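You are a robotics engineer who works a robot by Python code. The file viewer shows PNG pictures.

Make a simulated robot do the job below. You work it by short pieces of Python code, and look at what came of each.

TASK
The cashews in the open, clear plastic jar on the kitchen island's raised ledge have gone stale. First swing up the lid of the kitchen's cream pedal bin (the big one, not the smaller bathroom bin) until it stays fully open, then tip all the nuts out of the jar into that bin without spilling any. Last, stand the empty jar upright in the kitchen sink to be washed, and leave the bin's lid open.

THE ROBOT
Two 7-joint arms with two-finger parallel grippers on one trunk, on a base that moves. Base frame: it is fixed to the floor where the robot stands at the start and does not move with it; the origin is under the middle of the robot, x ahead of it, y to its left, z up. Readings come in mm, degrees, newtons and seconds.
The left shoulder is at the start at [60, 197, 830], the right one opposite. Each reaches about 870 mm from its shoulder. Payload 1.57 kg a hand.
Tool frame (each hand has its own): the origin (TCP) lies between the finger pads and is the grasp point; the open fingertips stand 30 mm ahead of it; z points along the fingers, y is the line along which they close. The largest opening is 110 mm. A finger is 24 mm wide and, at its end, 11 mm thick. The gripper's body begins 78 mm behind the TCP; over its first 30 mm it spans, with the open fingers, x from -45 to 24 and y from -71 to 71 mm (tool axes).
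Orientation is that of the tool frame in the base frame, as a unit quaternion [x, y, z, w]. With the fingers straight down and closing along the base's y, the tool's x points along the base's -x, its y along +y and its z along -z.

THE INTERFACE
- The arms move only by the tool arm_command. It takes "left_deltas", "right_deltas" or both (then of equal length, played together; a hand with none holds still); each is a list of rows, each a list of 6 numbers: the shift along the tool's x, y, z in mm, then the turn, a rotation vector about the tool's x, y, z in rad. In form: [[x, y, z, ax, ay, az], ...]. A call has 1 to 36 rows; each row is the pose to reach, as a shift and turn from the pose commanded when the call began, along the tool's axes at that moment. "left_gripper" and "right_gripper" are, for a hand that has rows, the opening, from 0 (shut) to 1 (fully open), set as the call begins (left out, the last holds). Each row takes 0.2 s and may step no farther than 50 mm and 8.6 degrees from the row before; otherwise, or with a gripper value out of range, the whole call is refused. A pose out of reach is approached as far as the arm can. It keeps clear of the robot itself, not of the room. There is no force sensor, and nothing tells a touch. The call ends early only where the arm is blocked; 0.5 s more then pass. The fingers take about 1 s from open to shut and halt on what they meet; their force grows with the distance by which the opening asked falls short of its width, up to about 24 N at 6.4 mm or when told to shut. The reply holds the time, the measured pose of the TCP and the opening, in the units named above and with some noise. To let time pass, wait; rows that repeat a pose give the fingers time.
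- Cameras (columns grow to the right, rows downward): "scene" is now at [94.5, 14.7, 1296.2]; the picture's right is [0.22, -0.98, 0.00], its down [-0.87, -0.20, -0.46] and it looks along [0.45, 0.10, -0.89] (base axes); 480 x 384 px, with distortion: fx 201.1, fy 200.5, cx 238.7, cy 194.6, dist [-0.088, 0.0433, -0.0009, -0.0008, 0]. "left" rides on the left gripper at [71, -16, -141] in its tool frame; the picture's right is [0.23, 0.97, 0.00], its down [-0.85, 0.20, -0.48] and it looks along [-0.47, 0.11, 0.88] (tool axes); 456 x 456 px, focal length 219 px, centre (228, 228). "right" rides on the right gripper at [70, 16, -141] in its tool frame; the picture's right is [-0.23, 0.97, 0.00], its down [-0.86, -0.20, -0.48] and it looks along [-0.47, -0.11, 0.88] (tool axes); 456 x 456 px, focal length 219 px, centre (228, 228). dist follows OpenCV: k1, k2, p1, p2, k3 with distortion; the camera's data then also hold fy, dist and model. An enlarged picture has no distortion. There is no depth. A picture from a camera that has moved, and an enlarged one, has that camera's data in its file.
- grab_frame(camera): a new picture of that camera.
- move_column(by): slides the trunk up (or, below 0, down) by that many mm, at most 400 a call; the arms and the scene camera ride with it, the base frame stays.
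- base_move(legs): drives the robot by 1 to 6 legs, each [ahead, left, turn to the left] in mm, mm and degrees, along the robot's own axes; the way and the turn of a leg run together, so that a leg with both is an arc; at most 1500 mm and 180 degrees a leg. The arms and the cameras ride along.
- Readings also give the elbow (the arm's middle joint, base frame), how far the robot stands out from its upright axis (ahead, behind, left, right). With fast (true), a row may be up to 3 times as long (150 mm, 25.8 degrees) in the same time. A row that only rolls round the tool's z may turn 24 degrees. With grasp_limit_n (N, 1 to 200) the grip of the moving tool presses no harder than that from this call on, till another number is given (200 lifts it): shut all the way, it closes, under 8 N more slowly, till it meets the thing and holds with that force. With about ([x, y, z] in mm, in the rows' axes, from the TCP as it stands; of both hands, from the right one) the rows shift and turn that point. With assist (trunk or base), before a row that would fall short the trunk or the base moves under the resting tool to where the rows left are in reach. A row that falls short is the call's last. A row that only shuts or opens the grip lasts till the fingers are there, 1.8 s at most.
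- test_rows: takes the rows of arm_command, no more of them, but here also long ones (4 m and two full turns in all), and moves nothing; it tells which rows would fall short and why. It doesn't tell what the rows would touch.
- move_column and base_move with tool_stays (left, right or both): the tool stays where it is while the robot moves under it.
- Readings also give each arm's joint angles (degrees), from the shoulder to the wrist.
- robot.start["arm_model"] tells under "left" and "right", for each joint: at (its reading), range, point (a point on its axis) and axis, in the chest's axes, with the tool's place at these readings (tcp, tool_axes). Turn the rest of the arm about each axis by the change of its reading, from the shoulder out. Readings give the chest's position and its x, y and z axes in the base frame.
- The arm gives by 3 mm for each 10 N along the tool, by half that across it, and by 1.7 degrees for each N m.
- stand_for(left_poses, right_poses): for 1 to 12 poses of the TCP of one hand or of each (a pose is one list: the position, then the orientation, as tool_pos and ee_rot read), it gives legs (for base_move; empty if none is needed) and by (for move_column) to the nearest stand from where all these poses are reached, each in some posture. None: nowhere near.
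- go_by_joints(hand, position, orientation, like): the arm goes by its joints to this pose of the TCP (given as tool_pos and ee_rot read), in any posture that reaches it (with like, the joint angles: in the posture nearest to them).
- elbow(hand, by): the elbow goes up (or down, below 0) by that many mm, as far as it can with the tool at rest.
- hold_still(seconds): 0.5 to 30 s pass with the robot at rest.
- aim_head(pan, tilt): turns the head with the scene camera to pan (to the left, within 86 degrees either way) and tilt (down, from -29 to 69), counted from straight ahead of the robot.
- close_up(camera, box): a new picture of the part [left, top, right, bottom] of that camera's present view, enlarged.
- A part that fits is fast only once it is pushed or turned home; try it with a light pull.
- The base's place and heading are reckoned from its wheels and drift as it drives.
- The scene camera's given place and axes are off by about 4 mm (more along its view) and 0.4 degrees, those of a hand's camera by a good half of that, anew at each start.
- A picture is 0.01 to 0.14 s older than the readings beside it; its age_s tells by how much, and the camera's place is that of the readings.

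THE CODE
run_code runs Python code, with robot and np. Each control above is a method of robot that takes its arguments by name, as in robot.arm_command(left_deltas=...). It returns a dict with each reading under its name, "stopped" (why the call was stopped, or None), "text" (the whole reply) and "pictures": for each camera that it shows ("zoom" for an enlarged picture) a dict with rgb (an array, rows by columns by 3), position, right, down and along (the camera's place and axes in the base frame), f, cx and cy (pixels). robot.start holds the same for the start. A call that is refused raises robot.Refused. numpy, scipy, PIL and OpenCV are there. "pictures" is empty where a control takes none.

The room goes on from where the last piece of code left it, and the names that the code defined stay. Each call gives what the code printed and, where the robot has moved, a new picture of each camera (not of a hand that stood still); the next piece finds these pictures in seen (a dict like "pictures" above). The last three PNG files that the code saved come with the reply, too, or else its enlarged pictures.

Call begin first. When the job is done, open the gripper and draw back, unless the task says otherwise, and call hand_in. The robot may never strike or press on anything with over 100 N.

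Request:
begin()

```text
The code runs in /workdir/runs/start0.
t: 0.0
left_tool_pos: [455.8, 256.3, 832.7]
left_ee_rot: [0.001, 1.0, 0.0, 0.0]
left_gripper_width: 109.9
left_joint angles: [7.7, 10.5, -0.8, 95.6, 0.2, 73.8, -8.5]
left_elbow: [148.7, 210.4, 1129.2]
right_tool_pos: [363.6, -112.6, 835.8]
right_ee_rot: [0.001, 1.0, -0.001, 0.0]
right_gripper_width: 109.8
right_joint angles: [-12.0, -4.9, 3.4, 112.9, 0.3, 72.0, 15.3]
right_elbow: [66.6, -194.4, 1146.0]
trunk travel left (down, up): [-325.0, 665.0]
robot x, y, heading: [-0.5, 1.0, -0.3]
stands out: [501.0, 319.0, 327.0, 306.0]
chest position: [1.6, -0.3, 828.6]
chest axes: [[1.0, 0.0, -0.0015], [0.0, 1.0, -0.0004], [0.0015, 0.0004, 1.0]]
head pan, tilt: [12.8, 62.7]
at 0 s; pictures: scene, right, left
```

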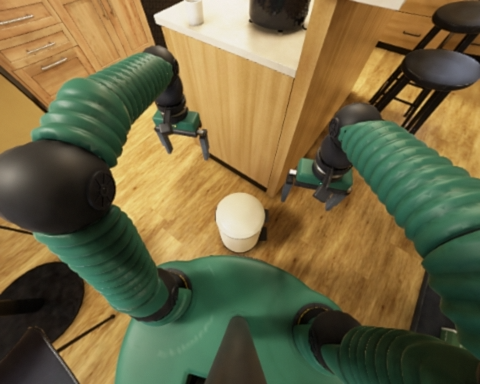

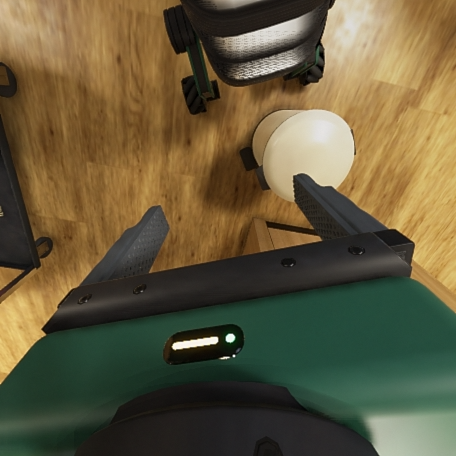

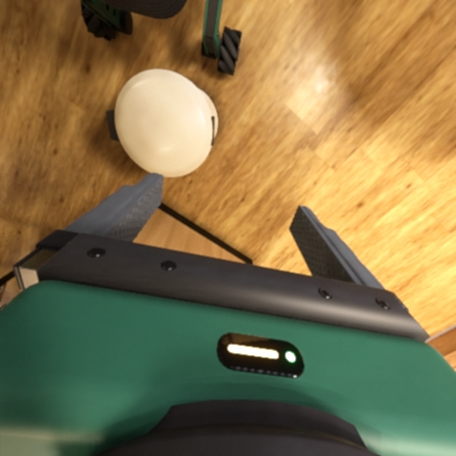

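```python
import os, json
from PIL import Image
print(robot.start.keys())
print(robot.start['arm_model'])
def save(p,name,scale=1):
    im=Image.fromarray(p['rgb'] if isinstance(p,dict) else p)
    if scale!=1: im=im.resize((int(im.width*scale),int(im.height*scale)),Image.LANCZOS)
    im.save(name)
views={}
ims=[]
for pan,tilt in [(80,20),(0,15),(-80,20),(80,55),(0,45),(-80,55)]:
    r=robot.aim_head(pan=pan,tilt=tilt)
    if not r['pictures']: r=robot.grab_frame(camera='scene')
    views[(pan,tilt)]=r['pictures']['scene']; ims.append(r['pictures']['scene']['rgb'])
print(r['text']); print({k:v for k,v in r['pictures']['scene'].items() if k!='rgb'})
save(np.vstack([np.hstack(ims[:3]),np.hstack(ims[3:])]),'pan.png',1.3)
```

```text
dict_keys(['stopped', 'text', 't', 'left_tool_pos', 'left_ee_rot', 'left_gripper_width', 'left_joint angles', 'left_elbow', 'right_tool_pos', 'right_ee_rot', 'right_gripper_width', 'right_joint angles', 'right_elbow', 'trunk travel left (down, up)', 'robot x, y, heading', 'stands out', 'chest position', 'chest axes', 'head pan, tilt', 'pictures', 'arm_model'])
{'left': {'at': [7.7, 10.54, -0.8, 95.65, 0.15, 73.78, -8.53], 'range': [[-129.0, 129.0], [-18.0, 155.0], [-147.0, 147.0], [2.0, 147.0], [-164.0, 164.0], [-115.0, 115.0], [-172.0, 172.0]], 'point': [[58.9, 196.9, -98.9], [58.7, 196.9, 1.1], [75.5, 199.1, 92.8], [149.1, 209.5, 300.2], [252.9, 225.0, 306.8], [452.8, 255.0, 248.5], [452.9, 255.1, 178.5]], 'axis': [[-0.0015, -0.0004, 1.0], [-0.1341, 0.991, 0.0002], [-0.1798, -0.0241, -0.9834], [-0.1477, 0.989, 0.0027], [-0.9502, -0.1427, 0.2772], [-0.1484, 0.9889, 0.0002], [-0.0022, -0.0005, 1.0]], 'slides': [False, False, False, False, False, False, False], 'tcp': [453.3, 255.1, 5.5], 'tool_axes': [[-1.0, -0.0001, -0.0022], [-0.0001, 1.0, 0.0005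], [0.0022, 0.0005, -1.0]]}, 'right': {'at': [-12.03, -4.9, 3.39, 112.91, 0.26, 71.96, 15.33], 'range': [[-129.0, 129.0], [-18.0, 155.0], [-147.0, 147.0], [2.0, 147.0], [-164.0, 164.0], [-115.0, 115.0], [-172.0, 172.0]], 'point': [[58.9, -197.5, -99.0], [58.7, -197.5, 1.0], [50.8, -199.2, 93.8], [66.3, -193.8, 313.5], [167.7, -165.8, 316.8], [360.7, -112.9, 252.1], [360.9, -112.9, 182.1]], 'axis': [[0.0015, 0.0004, -1.0], [-0.2085, 0.978, 0.0001], [-0.0852, -0.0182, 0.9962], [-0.2657, 0.964, -0.0051], [0.9177, 0.2514, -0.3077], [-0.2644, 0.9644, -0.0008], [0.0023, -0.0002, -1.0]], 'slides': [False, False, False, False, False, False, False], 'tcp': [361.3, -113.0, 9.1], 'tool_axes': [[-1.0, -0.0001, -0.0023], [-0.0001, 1.0, -0.0002], [0.0023, -0.0002, -1.0]]}}
taken
{'position': array([  44.5,  -71.3, 1305.5]), 'right': array([-0.9851, -0.1721,  0.0016]), 'down': array([-0.1418,  0.8066, -0.5739]), 'along': array([ 0.0975, -0.5655, -0.8189]), 'f': 201.1, 'cx': 238.7, 'cy': 194.6, 'fy': 200.5, 'dist': array([-0.088 ,  0.0433, -0.0009, -0.0008,  0.    ]), 'model': 'radial', 'age_s': 0.04}
at 12 s; pictures: scene, pan.png
```

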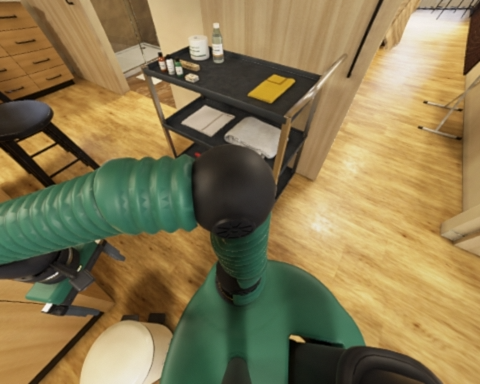

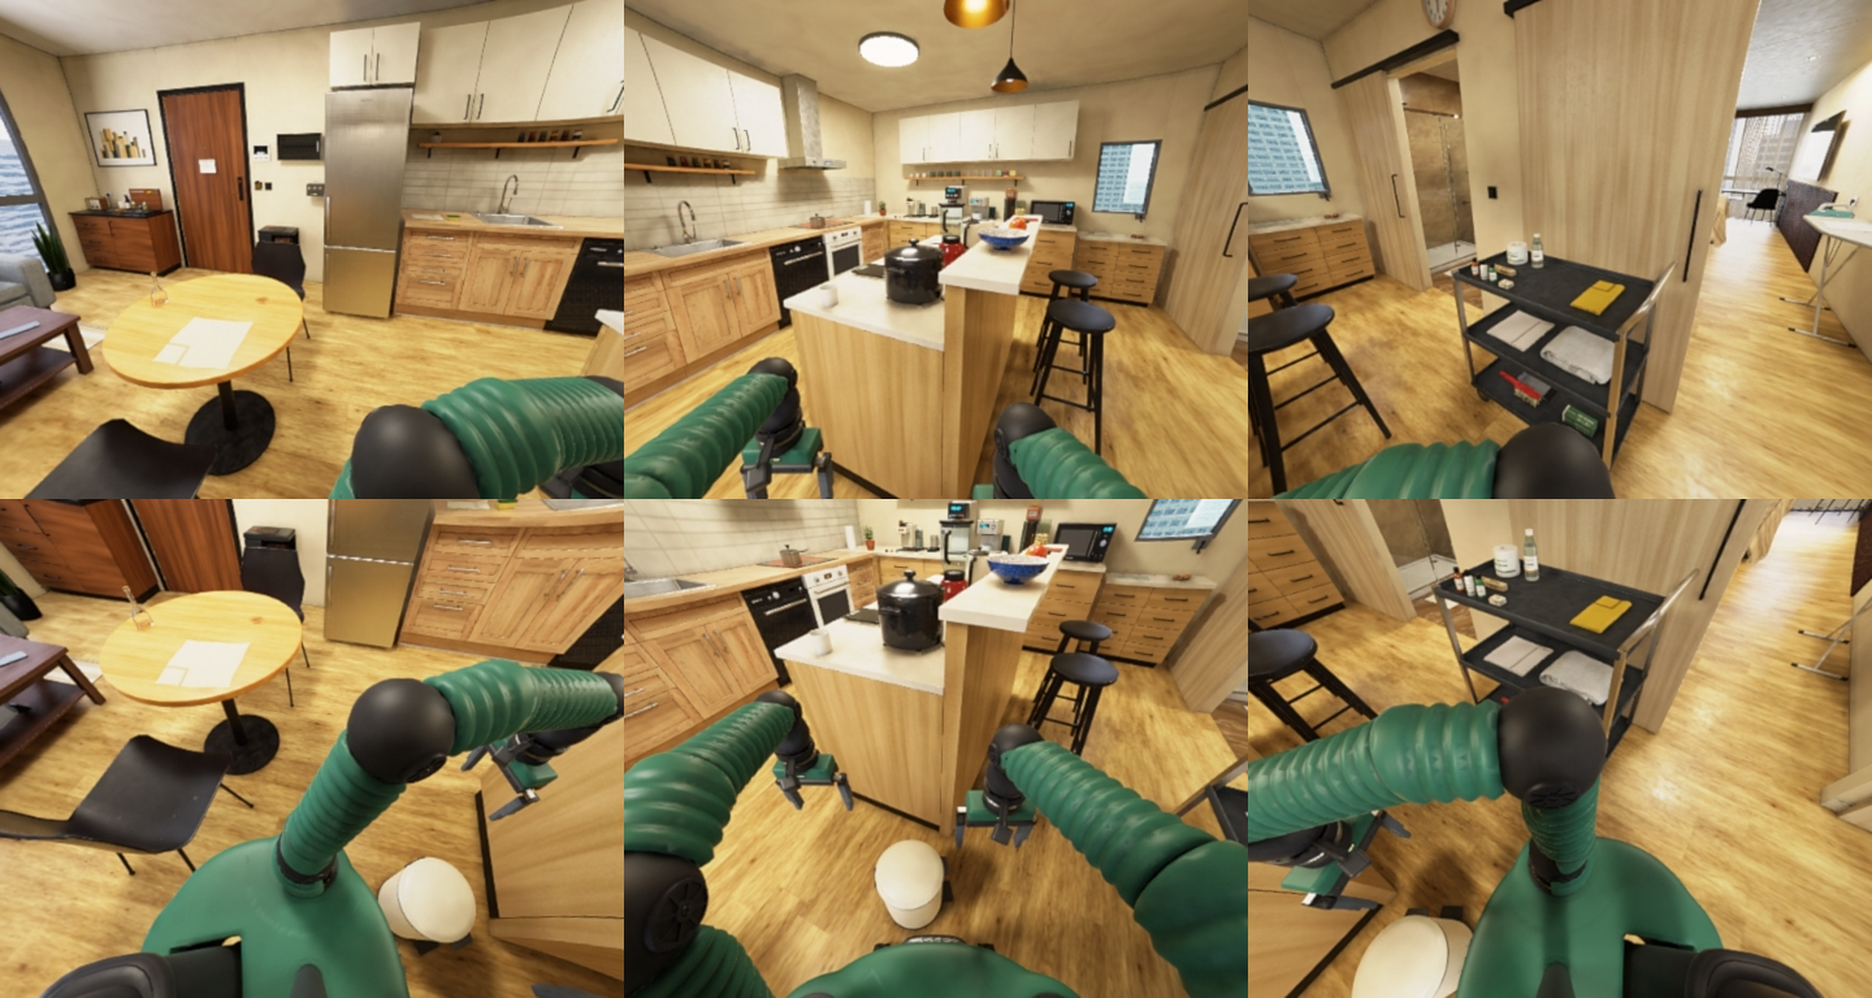

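```python
import cv2
from scipy.spatial.transform import Rotation as Rot
np.set_printoptions(precision=3,suppress=True)
def ray(p,u,v):
    if p.get('dist') is not None and np.any(p['dist']):
        K=np.array([[p['f'],0,p['cx']],[0,p.get('fy',p['f']),p['cy']],[0,0,1.]])
        x,y=cv2.undistortPointsIter(np.array([[[u,v]]],float),K,np.array(p['dist'],float),None,None,(3,100,1e-9))[0,0]
    else:
        x=(u-p['cx'])/p['f']; y=(v-p['cy'])/p.get('fy',p['f'])
    d=np.array(p['right'])*x+np.array(p['down'])*y+np.array(p['along'])
    return np.array(p['position'],float),d/np.linalg.norm(d)
def onz(p,u,v,z):
    o,d=ray(p,u,v); return o+d*(z-o[2])/d[2]
def proj(p,P):
    P=np.atleast_2d(P)-np.array(p['position'])
    x=P@p['right']/(P@p['along']); y=P@p['down']/(P@p['along'])
    if p.get('dist') is not None and np.any(p['dist']):
        k1,k2,p1,p2,k3=p['dist']; r2=x*x+y*y; s=1+k1*r2+k2*r2*r2+k3*r2**3
        x,y=x*s+2*p1*x*y+p2*(r2+2*x*x), y*s+p1*(r2+2*y*y)+2*p2*x*y
    return np.c_[x*p['f']+p['cx'],y*p.get('fy',p['f'])+p['cy']]
def tri(*obs):
    A=np.zeros((3,3));b=np.zeros(3);rs=[]
    for p,u,v in obs:
        o,d=ray(p,u,v);M=np.eye(3)-np.outer(d,d);A+=M;b+=M@o;rs.append((o,M))
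    X=np.linalg.solve(A,b)
    return X,[round(float(np.linalg.norm(M@(X-o))),1) for o,M in rs]
def zoom(cam,box,name=None):
    z=robot.close_up(camera=cam,box=box)['pictures']['zoom']
    if name: save(z,name)
    return z
robot.aim_head(pan=0,tilt=15)
z1=zoom('scene',[240,140,340,240],'z1.png')
print({k:v for k,v in z1.items() if k!='rgb'},z1['rgb'].shape)
robot.aim_head(pan=0,tilt=60)
s0=robot.grab_frame(camera='scene')['pictures']['scene']
z2=zoom('scene',[160,170,280,290],'z2.png')
z3=zoom('right',[230,90,370,230],'z3.png')
```

```text
{'position': array([ 126.7,    0.7, 1366.3]), 'right': array([ 0.001, -1.   ,  0.   ]), 'down': array([-0.26 , -0.001, -0.966]), 'along': array([ 0.966,  0.001, -0.26 ]), 'f': 750.2, 'cx': 43.4, 'cy': 209.3, 'age_s': 0.027} (384, 480, 3)
at 16 s; pictures: scene, z1.png, z2.png, z3.png
```

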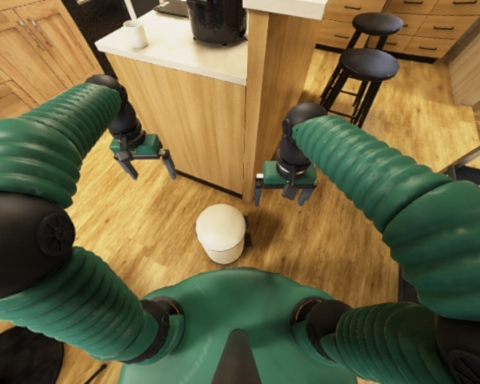

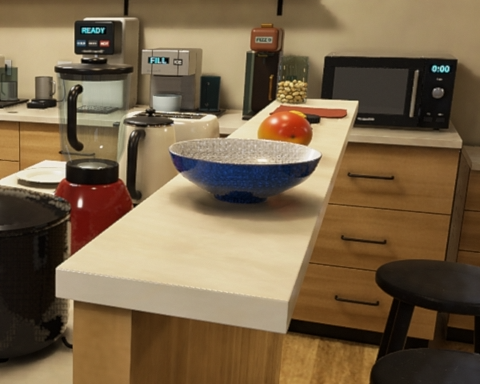

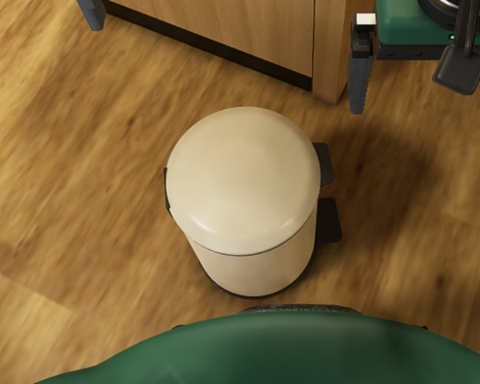

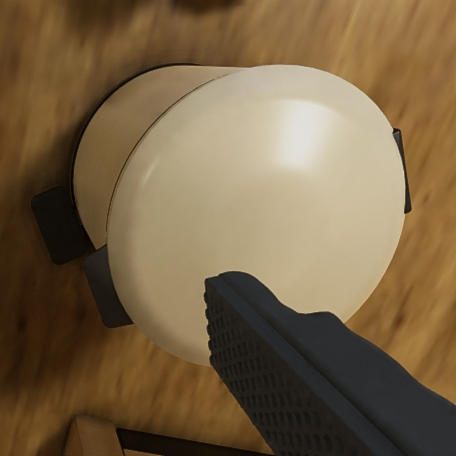

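```python
z4=zoom('left',[95,55,235,195],'z4.png')
print('tab near',tri((z3,85,260),(z2,332,182)))
print('tab far',tri((z3,107,327),(z2,327,144)))
print('ped near',tri((z3,32,197),(z2,341,240)))
print('ped far',tri((z3,53,263),(z2,335,199)))
print('hinge near',tri((z3,398,130),(z2,168,210)))
print('hinge far',tri((z3,410,211),(z2,165,168)))
for n,uv in dict(a=(103,10),b=(311,91),c=(335,103),d=(348,95)).items(): print(n,onz(z2,*uv,0))
```

```text
tab near (array([472.449, -52.695, 295.042]), [0.8, 0.8])
tab far (array([534.331, -44.467, 315.122]), [1.6, 1.6])
ped near (array([456.57 , -85.61 , -10.017]), [0.3, 0.3])
ped far (array([550.081, -75.365, -20.423]), [0.5, 0.5])
hinge near (array([413.693, 212.364, 332.203]), [3.1, 3.1])
hinge far (array([481.922, 223.041, 337.154]), [2.0, 2.0])
a [1042.831  505.274    0.   ]
b [807.965 -24.673   0.   ]
c [776.041 -80.676   0.   ]
d [ 797.364 -111.917    0.   ]
at 16 s; pictures: z4.png
```

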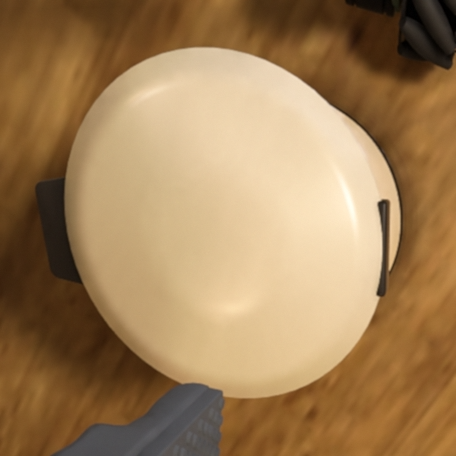

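```python
print('tab near',tri((z3,85,260),(z2,332,182),(z4,37,183)))
print('tab far',tri((z3,107,327),(z2,327,144),(z4,52,276)))
print('hinge near',tri((z3,398,130),(z2,168,210),(z4,385,201)))
print('hinge far',tri((z3,410,211),(z2,165,168),(z4,381,294)))
for z in (400,420,440):
    print(z,[onz(z4,*uv,z) for uv in [(200,47),(245,397),(65,200),(380,230)]])
print([onz(z2,*uv,0) for uv in [(250,298),(190,250),(310,255)]])
```

```text
tab near (array([456.749, -54.437, 350.18 ]), [2.2, 6.5, 4.3])
tab far (array([522.914, -46.056, 348.403]), [0.8, 5.0, 4.2])
hinge near (array([410.681, 206.848, 345.453]), [3.3, 4.2, 2.0])
hinge far (array([477.844, 217.292, 350.485]), [2.0, 3.7, 2.1])
400 [array([348.515,  72.33 , 400.   ]), array([573.836, 125.313, 400.   ]), array([460.6  , -14.913, 400.   ]), array([428.562, 208.095, 400.   ])]
420 [array([349.835,  78.146, 420.   ]), array([567.284, 129.278, 420.   ]), array([458.004,  -6.048, 420.   ]), array([427.086, 209.168, 420.   ])]
440 [array([351.155,  83.963, 440.   ]), array([560.731, 133.244, 440.   ]), array([455.408,   2.817, 440.   ]), array([425.609, 210.241, 440.   ])]
[array([337.683, 100.338,   0.   ]), array([432.739, 228.466,   0.   ]), array([422.876, -19.845,   0.   ])]
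at 16 s; pictures: none, as the robot has not moved
```

```python
last=robot.hold_still(seconds=0.5)
def upd(r):
    global last
    if 'left_tool_pos' in r: last=r
    if r.get('stopped'): print('STOPPED:',r['stopped'])
    return r
def pose(h):
    return np.array(last[h+'_tool_pos'],float),Rot.from_quat(last[h+'_ee_rot'])
def unit(v): v=np.array(v,float); return v/np.linalg.norm(v)
def RZX(z,x):
    z=unit(z); x=np.array(x,float); x=unit(x-z*(x@z)); return Rot.from_matrix(np.c_[x,np.cross(z,x),z])
def rel(p0,R0,p,R): return list(map(float,np.r_[R0.inv().apply(np.array(p)-p0),(R0.inv()*R).as_rotvec()]))
def interp(p0,R0,wps,mm=30,deg=6):
    out=[]
    for p,R in wps:
        p=np.array(p,float); R=R0 if R is None else R
        rv=(R0.inv()*R).as_rotvec()
        n=max(1,int(np.ceil(max(np.linalg.norm(p-p0)/mm,np.degrees(np.linalg.norm(rv))/deg))))
        for i in range(1,n+1): out.append((p0+(p-p0)*i/n,R0*Rot.from_rotvec(rv*i/n)))
        p0,R0=p,R
    return out
def st():
    for k in ['t','left_tool_pos','left_ee_rot','left_gripper_width','left_joint angles','left_elbow','right_tool_pos','right_ee_rot','right_gripper_width','right_joint angles','right_elbow','robot x, y, heading','stands out','chest position']:
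        print(k,last[k],end='; ' if not k.endswith('elbow') else '\n')
    print()
def go(h,wps,mm=30,deg=6,grip=None,**kw):
    p0,R0=pose(h); path=interp(p0,R0,wps,mm,deg)
    for i in range(0,len(path),36):
        ch=path[i:i+36]
        a={h+'_deltas':[rel(p0,R0,p,R) for p,R in ch]}
        if grip is not None: a[h+'_gripper']=grip
        r=upd(robot.arm_command(**a,**kw))
        p0,R0=ch[-1]
        pm,Rm=pose(h); e=np.linalg.norm(pm-p0); ea=np.degrees((Rm.inv()*R0).magnitude())
        if r['stopped'] or e>8 or ea>4:
            print('short: err',e,ea,r['text'][:400]); return False
    print(h,'at',pm,'err %.1f mm %.1f deg'%(e,ea),'w',last[h+'_gripper_width'])
    return True
def test(h,wps,mm=120,deg=20):
    p0,R0=pose(h); path=interp(p0,R0,wps,mm,deg)
    r=robot.test_rows(**{h+'_deltas':[rel(p0,R0,p,R) for p,R in path]})
    print(len(path),'rows:',r['text']); return r
def grip(h,g,n=1,**kw):
    r=upd(robot.arm_command(**{h+'_deltas':[[0]*6]*n,h+'_gripper':g},**kw)); print('width',r[h+'_gripper_width']); return r
def P7(p,R): return [float(a) for a in list(p)+list(R.as_quat())]
def pic(c): return robot.grab_frame(camera=c)['pictures'][c]
H=np.array([444,212,348.]); T=np.array([490,-50,349.])
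d=unit((H-T)*[1,1,0]); ax=np.array([d[1],-d[0],0]); Z=np.array([0,0,1.])
print(d,ax)
def Rt(tilt): # fingers toward hinge, tilted down by tilt
    a=np.radians(tilt); return RZX(d*np.cos(a)-Z*np.sin(a),-ax)
for tl in (0,20,40):
    print(robot.stand_for(right_poses=[P7(T-d*80,Rt(tl)),P7(T-d*20,Rt(tl)),P7(H+Z*290+d*70,Rt(100))])['text'])
test('right',[(T-d*120+Z*300,Rt(45)),(T-d*100,Rt(10))])
```

```text
[-0.173  0.985 -0.   ] [0.985 0.173 0.   ]
legs: [[75.0, 75.0, 0.0], [0.0, 0.0, 15.0]]
by: -200.0
legs: [[75.0, 75.0, 0.0], [0.0, 0.0, 15.0]]
by: -100.0
legs: [[75.0, 75.0, 0.0], [0.0, 0.0, 15.0]]
by: -100.0
6 rows: right hand would fall short: row 6 (row 6: the arm is stretched; short by 65.0 mm and 8.0 degrees; the last pose is in reach with the trunk moved by -200.0 mm; with assist the robot looks for a place from which the rows are in reach)
at 16 s; pictures: scene
```

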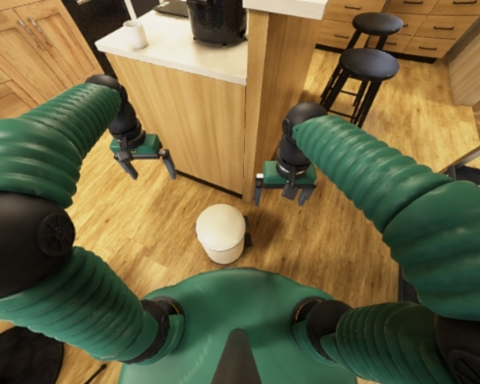

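```python
from scipy.optimize import least_squares
AM=robot.start['arm_model']
def chest(): return np.array(last['chest position'],float),np.array(last['chest axes'],float).T
def fk(h,q,ch=None):
    m=AM[h]; R=np.eye(3); t=np.zeros(3); pts=[]
    for i in range(7):
        p=np.array(m['point'][i]); a=unit(m['axis'][i])
        pts.append(R@p+t)
        Ri=Rot.from_rotvec(a*np.radians(q[i]-m['at'][i])).as_matrix()
        t=t+R@(p-Ri@p); R=R@Ri
    c,C=ch if ch is not None else chest()
    return c+C@(R@np.array(m['tcp'])+t),Rot.from_matrix(C@R@np.array(m['tool_axes']).T),np.array([c+C@x for x in pts])
def ik(h,p,R,q0,ch=None,w=0.02):
    rg=np.array(AM[h]['range']); q0=np.clip(np.array(q0,float),rg[:,0]+3.1,rg[:,1]-3.1)
    def f(q):
        pp,RR,_=fk(h,q,ch); return np.r_[pp-p,300*(RR.inv()*R).as_rotvec(),w*(q-q0)]
    s=least_squares(f,q0,bounds=(rg[:,0]+3,rg[:,1]-3),max_nfev=60)
    return s.x,np.linalg.norm(s.fun[:6])
print(fk('right',last['right_joint angles'])[0],last['right_tool_pos'])
def lidpt(P,ang): return H+Rot.from_rotvec(-ax*np.radians(ang)).apply(P-H)
print(lidpt(T,90))
for dz in (-150,-250,-320):
  for tl in (0,20):
    c,C=chest(); ch=(c+[0,0,dz],C); q=last['right_joint angles']
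    print('dz',dz,'tilt',tl)
    for p,R in [(T-d*120+Z*250,Rt(45)),(T-d*80,Rt(tl))]+[(lidpt(T-d*20,a),Rt(tl+a*(100-tl)/100)) for a in (0,30,60,100)]:
        q,e=ik('right',p,R,q,ch); print('  ',np.round(q),round(e,1),np.round(fk('right',q,ch)[2][3]))
```

```text
[ 362.788 -113.277  837.256] [363.5, -112.5, 835.5]
[443.827 212.985 614.008]
dz -150 tilt 0
   [ 25.  38.  13.  84.  33.  81. -36.] 0.0 [ 263. -283.  902.]
   [ 27. 106.  22.  36.  43. 102. -50.] 0.0 [ 323. -319.  561.]
   [ 25. 101.  24.  51.  45.  91. -55.] 0.0 [ 336. -313.  589.]
   [ 21.  53.  22.  96.  46.  63. -47.] 0.0 [ 314. -283.  840.]
   [-7. 28. 17. 95. 27. 55. -4.] 0.0 [ 234. -167.  938.]
   [-54.  66.  -4.  13.  -4. 105.  42.] 20.6 [237.  43. 773.]
dz -150 tilt 20
   [ 25.  38.  13.  84.  33.  81. -36.] 0.0 [ 263. -283.  902.]
   [ 28.  86.  17.  64.  39.  79. -55.] 0.0 [ 341. -335.  668.]
   [ 25.  83.  20.  72.  42.  71. -57.] 0.0 [ 349. -317.  683.]
   [ 15.  45.  19.  99.  40.  55. -39.] 0.0 [ 297. -248.  877.]
   [-14.  27.  12.  92.  19.  57.   5.] 0.0 [ 227. -149.  939.]
   [-54.  66.  -0.  13.  -7. 105.  42.] 20.6 [237.  43. 773.]
dz -250 tilt 0
   [ 23.  32.  10.  75.  35.  93. -27.] 0.0 [ 242. -268.  824.]
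   [ 30.  84.  19.  64.  48.  96. -53.] 0.0 [ 336. -346.  578.]
   [ 27.  81.  22.  73.  51.  88. -57.] 0.0 [ 344. -329.  594.]
   [ 20.  39.  20.  96.  48.  72. -39.] 0.0 [ 274. -263.  799.]
   [-6. 22. 18. 84. 24. 70.  5.] 0.0 [ 208. -171.  854.]
   [-55.  58.  -7.  13.  -2. 110.  40.] 50.3 [226.  29. 716.]
dz -250 tilt 20
   [ 23.  32.  10.  75.  35.  93. -27.] 0.0 [ 242. -268.  824.]
   [ 28.  69.  15.  77.  44.  81. -54.] 0.0 [ 332. -330.  660.]
   [ 24.  66.  18.  85.  48.  74. -55.] 0.0 [ 337. -310.  673.]
   [ 13.  32.  16.  97.  41.  66. -30.] 0.0 [ 253. -232.  823.]
   [-13.  23.  14.  80.  17.  72.  11.] 0.0 [ 207. -155.  853.]
   [-54.  58.  -3.  13.  -5. 110.  40.] 50.3 [226.  29. 716.]
dz -320 tilt 0
   [ 23.  31.  11.  64.  36. 103. -19.] 0.0 [ 238. -265.  758.]
   [ 31.  73.  19.  74.  51.  97. -52.] 0.0 [ 328. -346.  571.]
   [ 28.  70.  21.  82.  54.  89. -55.] 0.0 [ 334. -328.  586.]
   [ 20.  32.  20.  94.  49.  78. -32.] 0.0 [ 246. -252.  755.]
   [-7. 22. 18. 72. 23. 81. 11.] 0.0 [ 204. -170.  786.]
   [-55.  51. -10.  15.  -0. 112.  39.] 77.9 [215.  16. 677.]
dz -320 tilt 20
   [ 23.  31.  11.  64.  36. 103. -19.] 0.0 [ 238. -265.  758.]
   [ 28.  59.  15.  82.  46.  84. -50.] 0.0 [ 315. -322.  642.]
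   [ 24.  56.  18.  90.  50.  77. -51.] 0.0 [ 316. -301.  656.]
   [ 13.  26.  17.  92.  40.  74. -23.] 0.0 [ 227. -227.  772.]
   [-13.  23.  15.  67.  15.  84.  16.] 0.0 [ 207. -154.  782.]
   [-55.  51. -10.  15.  -0. 112.  39.] 77.9 [215.  16. 677.]
at 16 s; pictures: none, as the robot has not moved
```

```python
Rdown=RZX([0,0,-1],[-1,0,0])
go('left',[([330,470,900],Rdown)],mm=40)
upd(robot.move_column(by=-200))
go('right',[(T-d*130+Z*230,Rt(50)),(T-d*110+Z*50,Rt(20))],mm=35)
st()
a1=pic('right')
```

```text
left at [328.2 467.2 899.9] err 3.3 mm 0.1 deg w 109.9
right at [ 507.4 -157.6  399. ] err 1.8 mm 0.2 deg w 109.8
t 25.7; left_tool_pos [327.3, 467.0, 699.9]; left_ee_rot [0.001, 1.0, 0.0, 0.0]; left_gripper_width 109.9; left_joint angles [30.8, 6.4, -16.0, 88.5, 1.8, 85.4, -46.9]; left_elbow [115.5, 241.3, 934.0]
right_tool_pos [507.4, -157.6, 399.0]; right_ee_rot [-0.073, 0.816, 0.572, -0.05]; right_gripper_width 109.8; right_joint angles [23.2, 69.2, 4.0, 73.0, 50.7, 89.7, -57.0]; right_elbow [340.0, -314.7, 706.3]
robot x, y, heading [-0.5, 1.0, -0.3]; stands out [604.0, 319.0, 538.0, 434.0]; chest position [1.3, -0.3, 627.6];
at 26 s; pictures: scene, right, left
```

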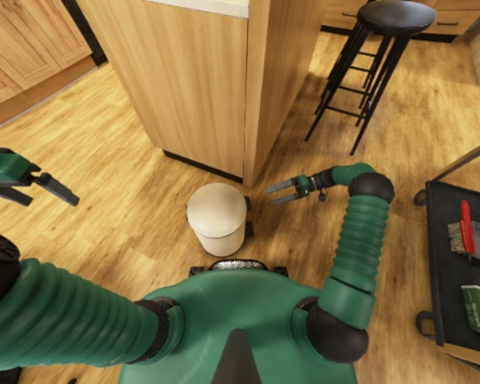

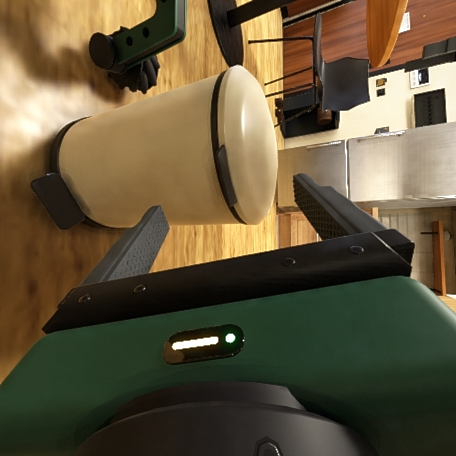

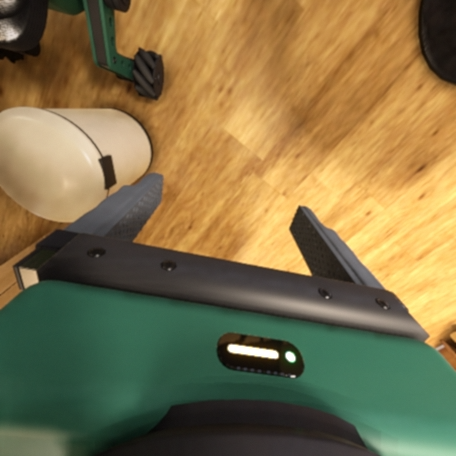

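```python
b1=zoom('right',[180,125,280,225],'b1.png')
b2=zoom('left',[70,130,150,210],'b2.png')
b3=zoom('scene',[180,175,270,255],'b3.png')
print(proj(b1,[[456.7,-54.4,350],[522.9,-46,348.4]]))
print(proj(b2,[[410.7,206.8,345.5],[477.8,217.3,350.5]]))
```

```text
[[160.313 120.205]
 [210.406 366.543]]
[[194.303 154.432]
 [220.978 329.114]]
at 26 s; pictures: b1.png, b2.png, b3.png
```

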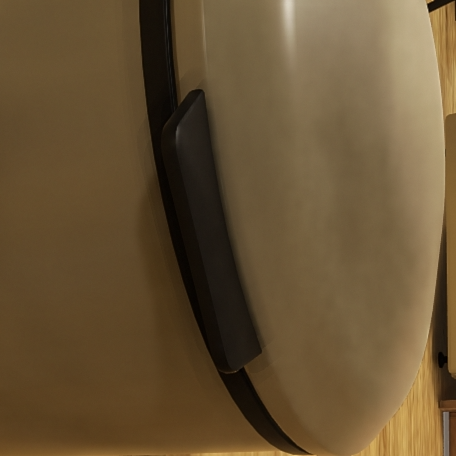

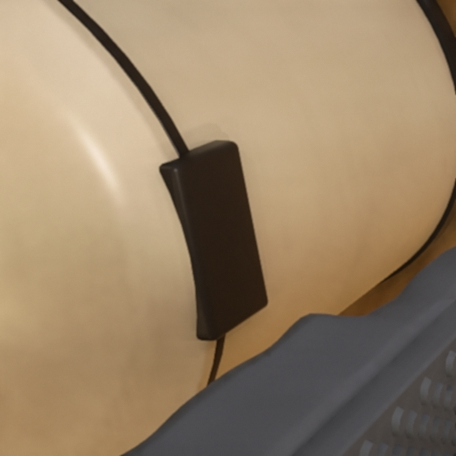

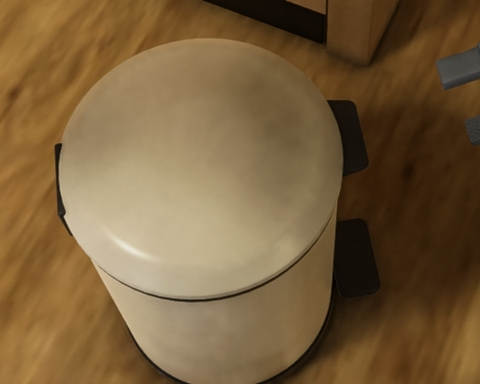

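```python
tn=tri((b1,177,123),(b3,369,169),(z4,37,183),(z3,85,260));print(tn)
tf=tri((b1,230,372),(b3,354,100),(z4,52,276),(z3,107,327));print(tf)
print('base near',tri((b1,203,90),(b3,342,176),(z4,64,179),(z3,107,244)))
print('base far',tri((b1,261,351),(b3,329,100),(z4,81,283),(z3,134,324)))
print('hinge top near',tri((b2,175,167),(b3,59,216),(z4,388,201),(z3,399,130)))
print('hinge top far',tri((b2,210,340),(b3,55,145),(z4,384,294),(z3,411,211)))
print('hinge low near',tri((b2,236,143),(b3,71,236)))
```

```text
(array([456.901, -55.267, 353.153]), [1.9, 5.2, 2.8, 1.1])
(array([523.453, -45.298, 352.614]), [2.0, 3.8, 2.5, 1.9])
base near (array([449.244, -33.787, 353.079]), [1.9, 5.2, 3.6, 1.8])
base far (array([523.888, -21.987, 353.727]), [1.7, 4.2, 2.1, 0.8])
hinge top near (array([411.025, 206.344, 354.404]), [3.7, 4.5, 1.5, 2.5])
hinge top far (array([477.405, 217.578, 356.012]), [3.6, 5.1, 0.5, 2.3])
hinge low near (array([409.484, 207.26 , 310.415]), [3.3, 3.3])
at 26 s; pictures: none, as the robot has not moved
```

```python
H=np.array([444.8,209,348.]); T=np.array([490,-50.3,350.])
a=np.radians(9.3); ax=np.array([np.cos(a),np.sin(a),0]); d=np.array([-ax[1],ax[0],0])
def tipto(P,R): return (np.array(P)-R.apply([0,0,30]),R)
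go('right',[tipto(T-d*45,Rt(8))],grip=0.22,mm=15)
go('right',[tipto(T-d*10,Rt(8))],mm=15)
c1=zoom('right',[180,130,300,250],'c1.png')
c2=zoom('scene',[215,175,295,240],'c2.png')
st()
```

```text
right at [ 503.1 -123.9  354.4] err 1.1 mm 0.3 deg w 24.6
right at [496.5 -90.7 353.4] err 1.4 mm 0.3 deg w 24.6
t 28.1; left_tool_pos [327.4, 467.0, 699.8]; left_ee_rot [0.001, 1.0, 0.0, 0.0]; left_gripper_width 109.9; left_joint angles [30.8, 6.4, -16.1, 88.5, 1.8, 85.4, -46.9]; left_elbow [113.5, 242.5, 934.9]
right_tool_pos [496.5, -90.7, 353.4]; right_ee_rot [-0.059, 0.753, 0.653, -0.052]; right_gripper_width 24.6; right_joint angles [22.1, 81.3, 10.5, 70.8, 55.3, 88.2, -60.9]; right_elbow [355.0, -309.4, 643.0]
robot x, y, heading [-0.5, 1.0, -0.3]; stands out [590.0, 319.0, 538.0, 380.0]; chest position [1.3, -0.2, 627.6];
at 28 s; pictures: scene, right, c1.png, c2.png
```

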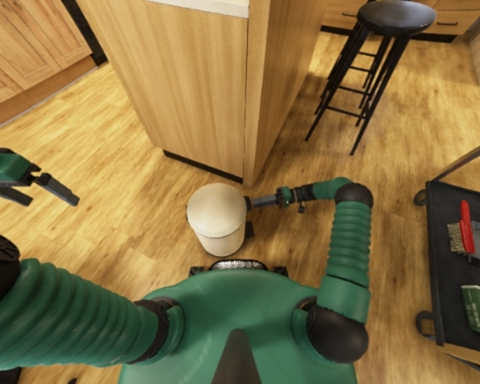

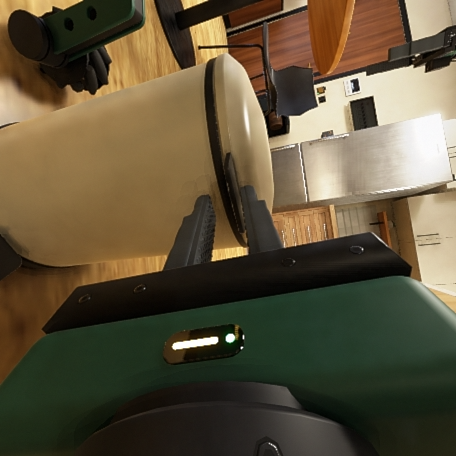

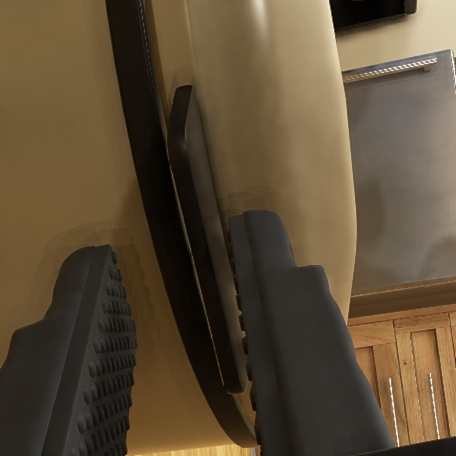

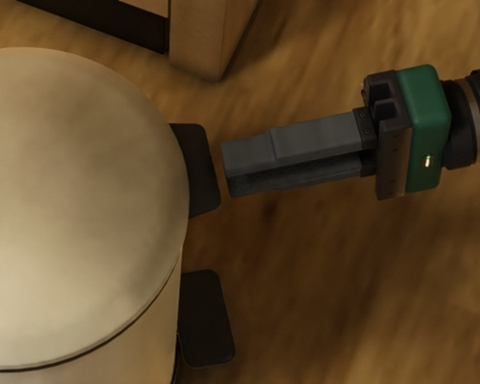

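```python
print(tri((c1,184,137),(b1,177,123),(b3,369,169),(z4,37,183)))
print(tri((c1,244,390),(b1,230,372),(b3,354,100),(z4,52,276)))
print(proj(c1,[tn[0],tf[0]]))
p,R=pose('right')
print(proj(c1,[p+R.apply([x,y,30]) for x in (10,-10) for y in (-12.3,12.3)]))
go('right',[tipto(T+d*12+Z*2,Rt(8))],mm=6)
c1=zoom('right',[180,130,300,250],'c1.png')
c2=zoom('scene',[215,175,295,240],'c2.png')
```

```text
(array([457.881, -54.892, 353.598]), [3.9, 1.0, 6.2, 2.0])
(array([524.092, -44.663, 353.828]), [2.0, 1.1, 4.4, 1.9])
[[172.158 116.018]
 [232.113 384.729]]
[[117.008 253.299]
 [227.664 228.792]
 [139.904 333.797]
 [245.402 311.631]]
right at [491.9 -66.7 358.3] err 2.6 mm 0.5 deg w 24.6
at 29 s; pictures: scene, right, c1.png, c2.png
```

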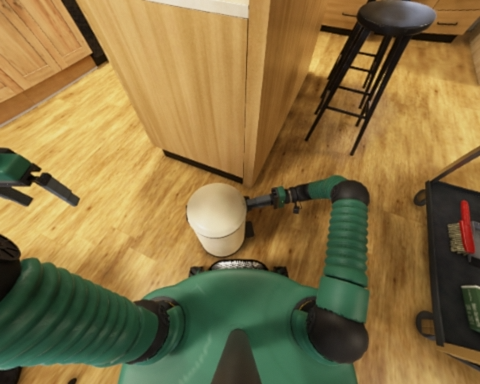

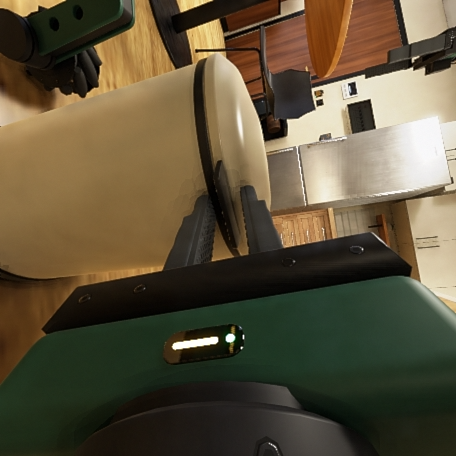

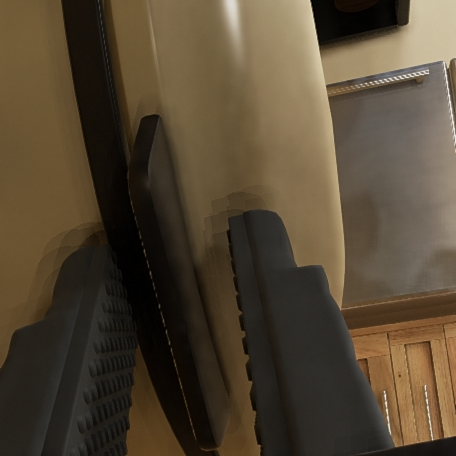

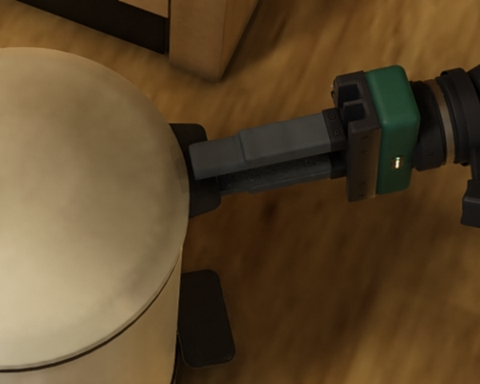

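```python
TP=T+d*12+Z*3
def arc(a): return tipto(lidpt(TP,a),Rt(8+a*0.78))
test('right',[arc(a) for a in range(10,101,10)])
go('right',[arc(a) for a in np.arange(1.5,30.1,1.5)],mm=20)
c1=zoom('right',[180,130,300,250],'c1.png')
c2=zoom('scene',[170,150,295,260],'c2.png')
```

```text
10 rows: right hand would fall short: row 10 (row 10: the arm would meet the robot's body; short by 24.0 mm and 4.0 degrees; the last pose is in reach with the trunk moved by 150.0 mm; with assist the robot looks for a place from which the rows are in reach)
right at [488.5 -28.3 492.7] err 2.3 mm 0.2 deg w 24.8
at 34 s; pictures: scene, right, c1.png, c2.png
```

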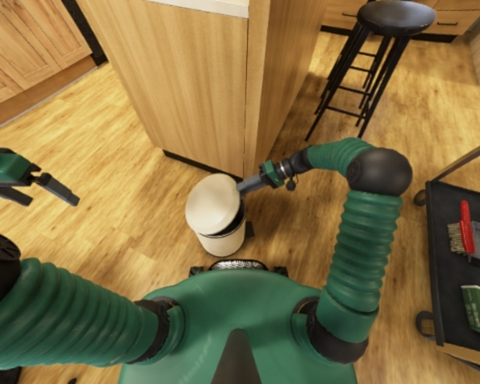

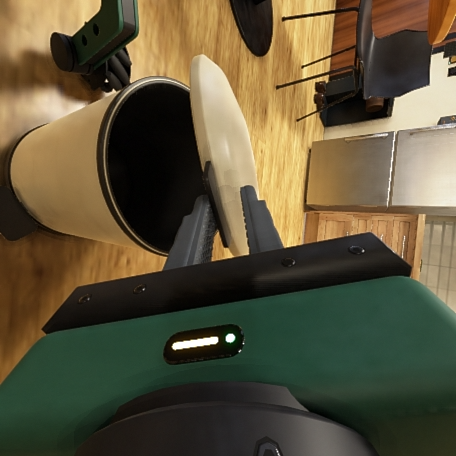

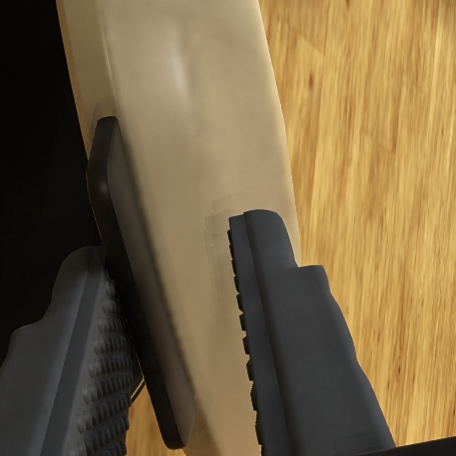

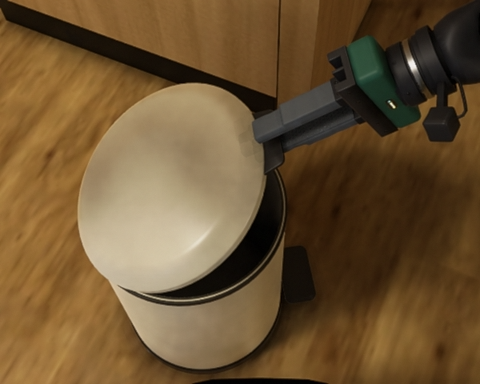

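```python
go('right',[arc(a) for a in np.arange(32,60.1,2)],mm=20)
c1=zoom('right',[180,130,300,250],'c1.png')
print(c1['rgb'].shape)
```

```text
right at [467.6  74.1 592.5] err 2.7 mm 0.3 deg w 24.8
(456, 456, 3)
at 37 s; pictures: scene, right, c1.png
```

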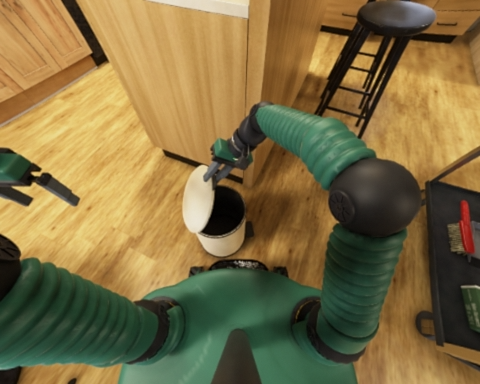

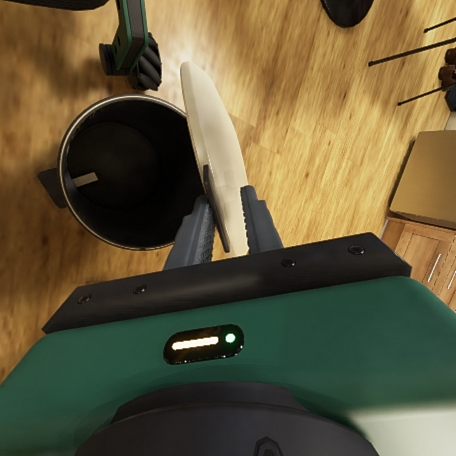

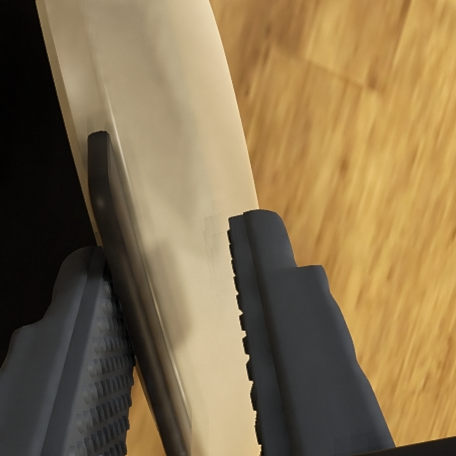

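```python
TP=T+d*10+Z*3
go('right',[arc(a) for a in np.arange(62,70.1,2)],mm=20)
upd(robot.move_column(by=130,tool_stays='right')); st()
test('right',[arc(a) for a in range(75,116,5)])
go('right',[arc(a) for a in np.arange(71.5,85.1,1.5)],mm=20)
c1=zoom('right',[170,135,300,265],'c1.png')
c2=zoom('scene',[170,150,295,260],'c2.png')
```

```text
right at [464.  115.5 613.4] err 1.5 mm 0.2 deg w 24.8
t 41.3; left_tool_pos [328.9, 467.3, 830.7]; left_ee_rot [0.001, 1.0, -0.001, 0.0]; left_gripper_width 109.9; left_joint angles [29.1, 6.3, -17.7, 88.7, 1.9, 85.3, -46.9]; left_elbow [115.5, 241.8, 1065.6]
right_tool_pos [463.8, 115.8, 613.1]; right_ee_rot [-0.08, 0.968, 0.235, -0.019]; right_gripper_width 24.8; right_joint angles [-21.6, 34.1, 5.5, 94.9, 32.1, 47.4, -4.7]; right_elbow [247.7, -120.1, 998.0]
robot x, y, heading [-0.5, 1.0, -0.3]; stands out [527.0, 319.0, 539.0, 306.0]; chest position [1.6, 1.4, 758.9]; 
9 rows: right hand would fall short: row 7, 8, 9 (row 7: the arm would meet the robot's body; short by 24.0 mm and 4.0 degrees; no clear posture reaches the last pose from here; it does with the base 141.0 mm ahead and 141.0 to the left; it does with the tool turned by [30.0, 5.0, 0.0] degrees about the base axes; with assist the robot looks for a place from which the rows are in reach)
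right at [451.3 185.  628.6] err 1.1 mm 0.2 deg w 24.7
at 45 s; pictures: scene, right, left, c1.png, c2.png
```

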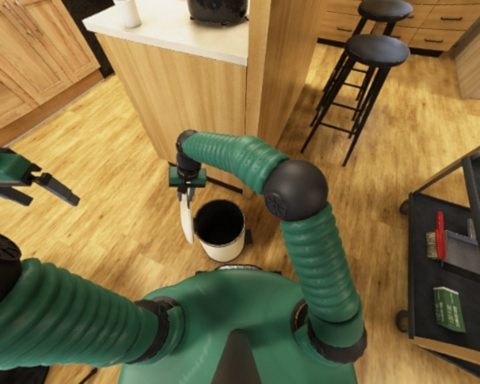

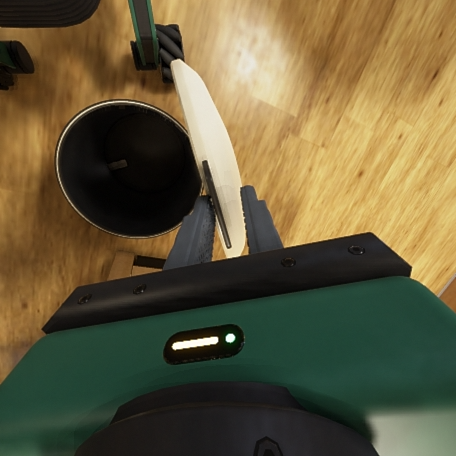

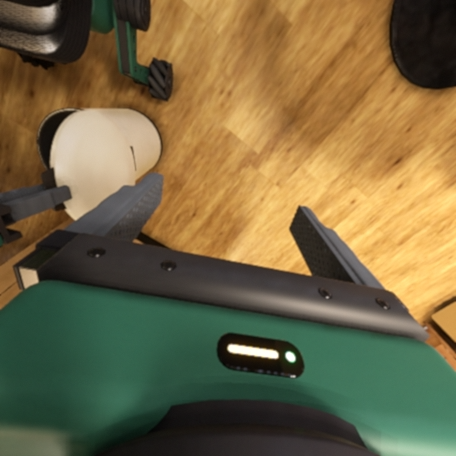

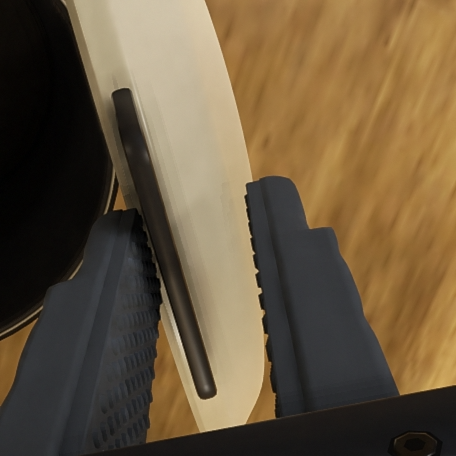

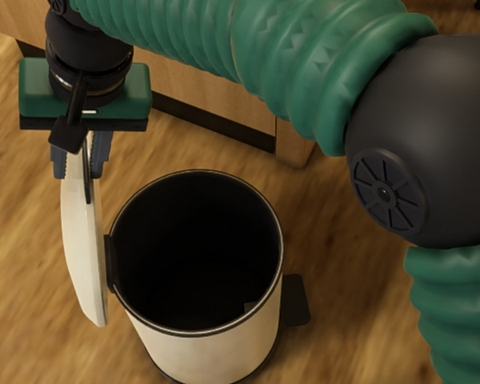

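```python
def arc2(a): return tipto(lidpt(TP,a),Rt(74.3+(a-85)*0.3))
test('right',[arc2(a) for a in range(90,121,5)])
go('right',[arc2(a) for a in np.arange(86,96.1,1)],mm=20)
c1=zoom('right',[170,135,300,265],'c1.png')
c2=zoom('scene',[150,150,275,260],'c2.png')
```

```text
7 rows: right hand would fall short: row 5, 6, 7 (row 5: the arm would meet the robot's body; short by 11.0 mm and 1.0 degrees; no clear posture reaches the last pose from here; it does with the base 71.0 mm ahead and 71.0 to the left; it does with the tool turned by [30.0, 5.0, 0.0] degrees about the base axes; with assist the robot looks for a place from which the rows are in reach)
right at [444.5 232.2 631. ] err 3.3 mm 0.4 deg w 24.6
at 47 s; pictures: scene, right, c1.png, c2.png
```

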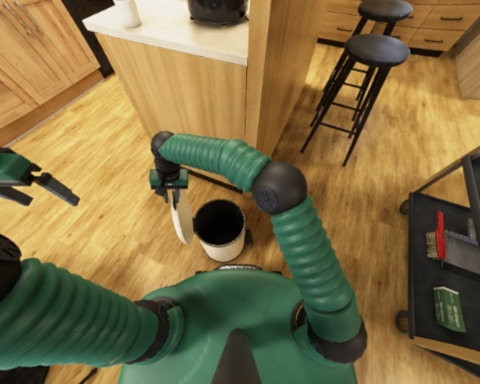

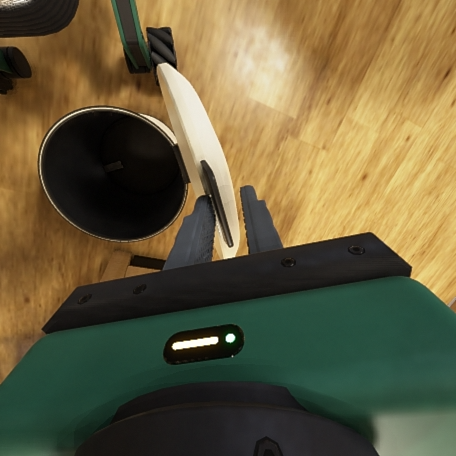

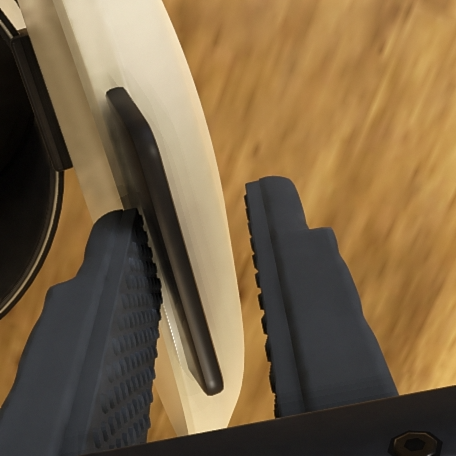

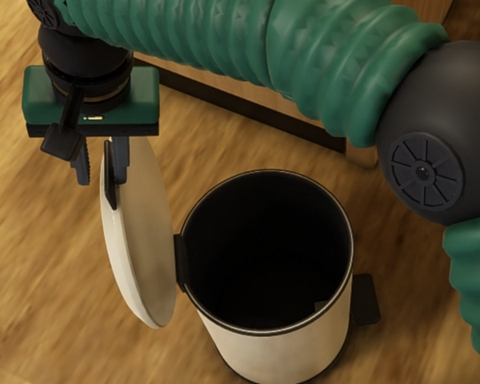

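```python
def shift(im0,im1,box):
    x0,y0,x1,y1=box
    g0=cv2.cvtColor(im0,cv2.COLOR_RGB2GRAY).astype(np.float32); g1=cv2.cvtColor(im1,cv2.COLOR_RGB2GRAY).astype(np.float32)
    m=25
    res=cv2.matchTemplate(g1[max(0,y0-m):y1+m,max(0,x0-m):x1+m],g0[y0:y1,x0:x1],cv2.TM_CCOEFF_NORMED)
    _,mx,_,loc=cv2.minMaxLoc(res)
    return loc[0]-min(m,x0),loc[1]-min(m,y0),round(mx,2)
upd(robot.hold_still(seconds=1.5))
ref=c2; outs=[]
for a in (96,98,100):
    if a>96: go('right',[arc2(a-1.3),arc2(a-.6),arc2(a)])
    s=zoom('scene',[150,150,275,260]); h=zoom('right',[170,135,300,265])
    sh=shift(ref['rgb'],s['rgb'],(260,200,370,345)); print(a,'rim',sh,'floor',shift(ref['rgb'],s['rgb'],(30,280,120,350)))
    outs.append(np.vstack([s['rgb'][:,:456],h['rgb']]))
    if abs(sh[0])>3: break
save(np.hstack(outs),'o.png')
```

```text
96 rim (0, 0, 1.0) floor (0, 0, 0.99)
right at [442.  241.3 630.2] err 3.3 mm 0.7 deg w 25.4
98 rim (-1, 0, 1.0) floor (-3, 5, 0.91)
right at [440.4 251.7 631.1] err 5.2 mm 0.2 deg w 25.1
100 rim (-6, 0, 0.96) floor (-8, 14, 0.74)
at 51 s; pictures: scene, right, o.png
```

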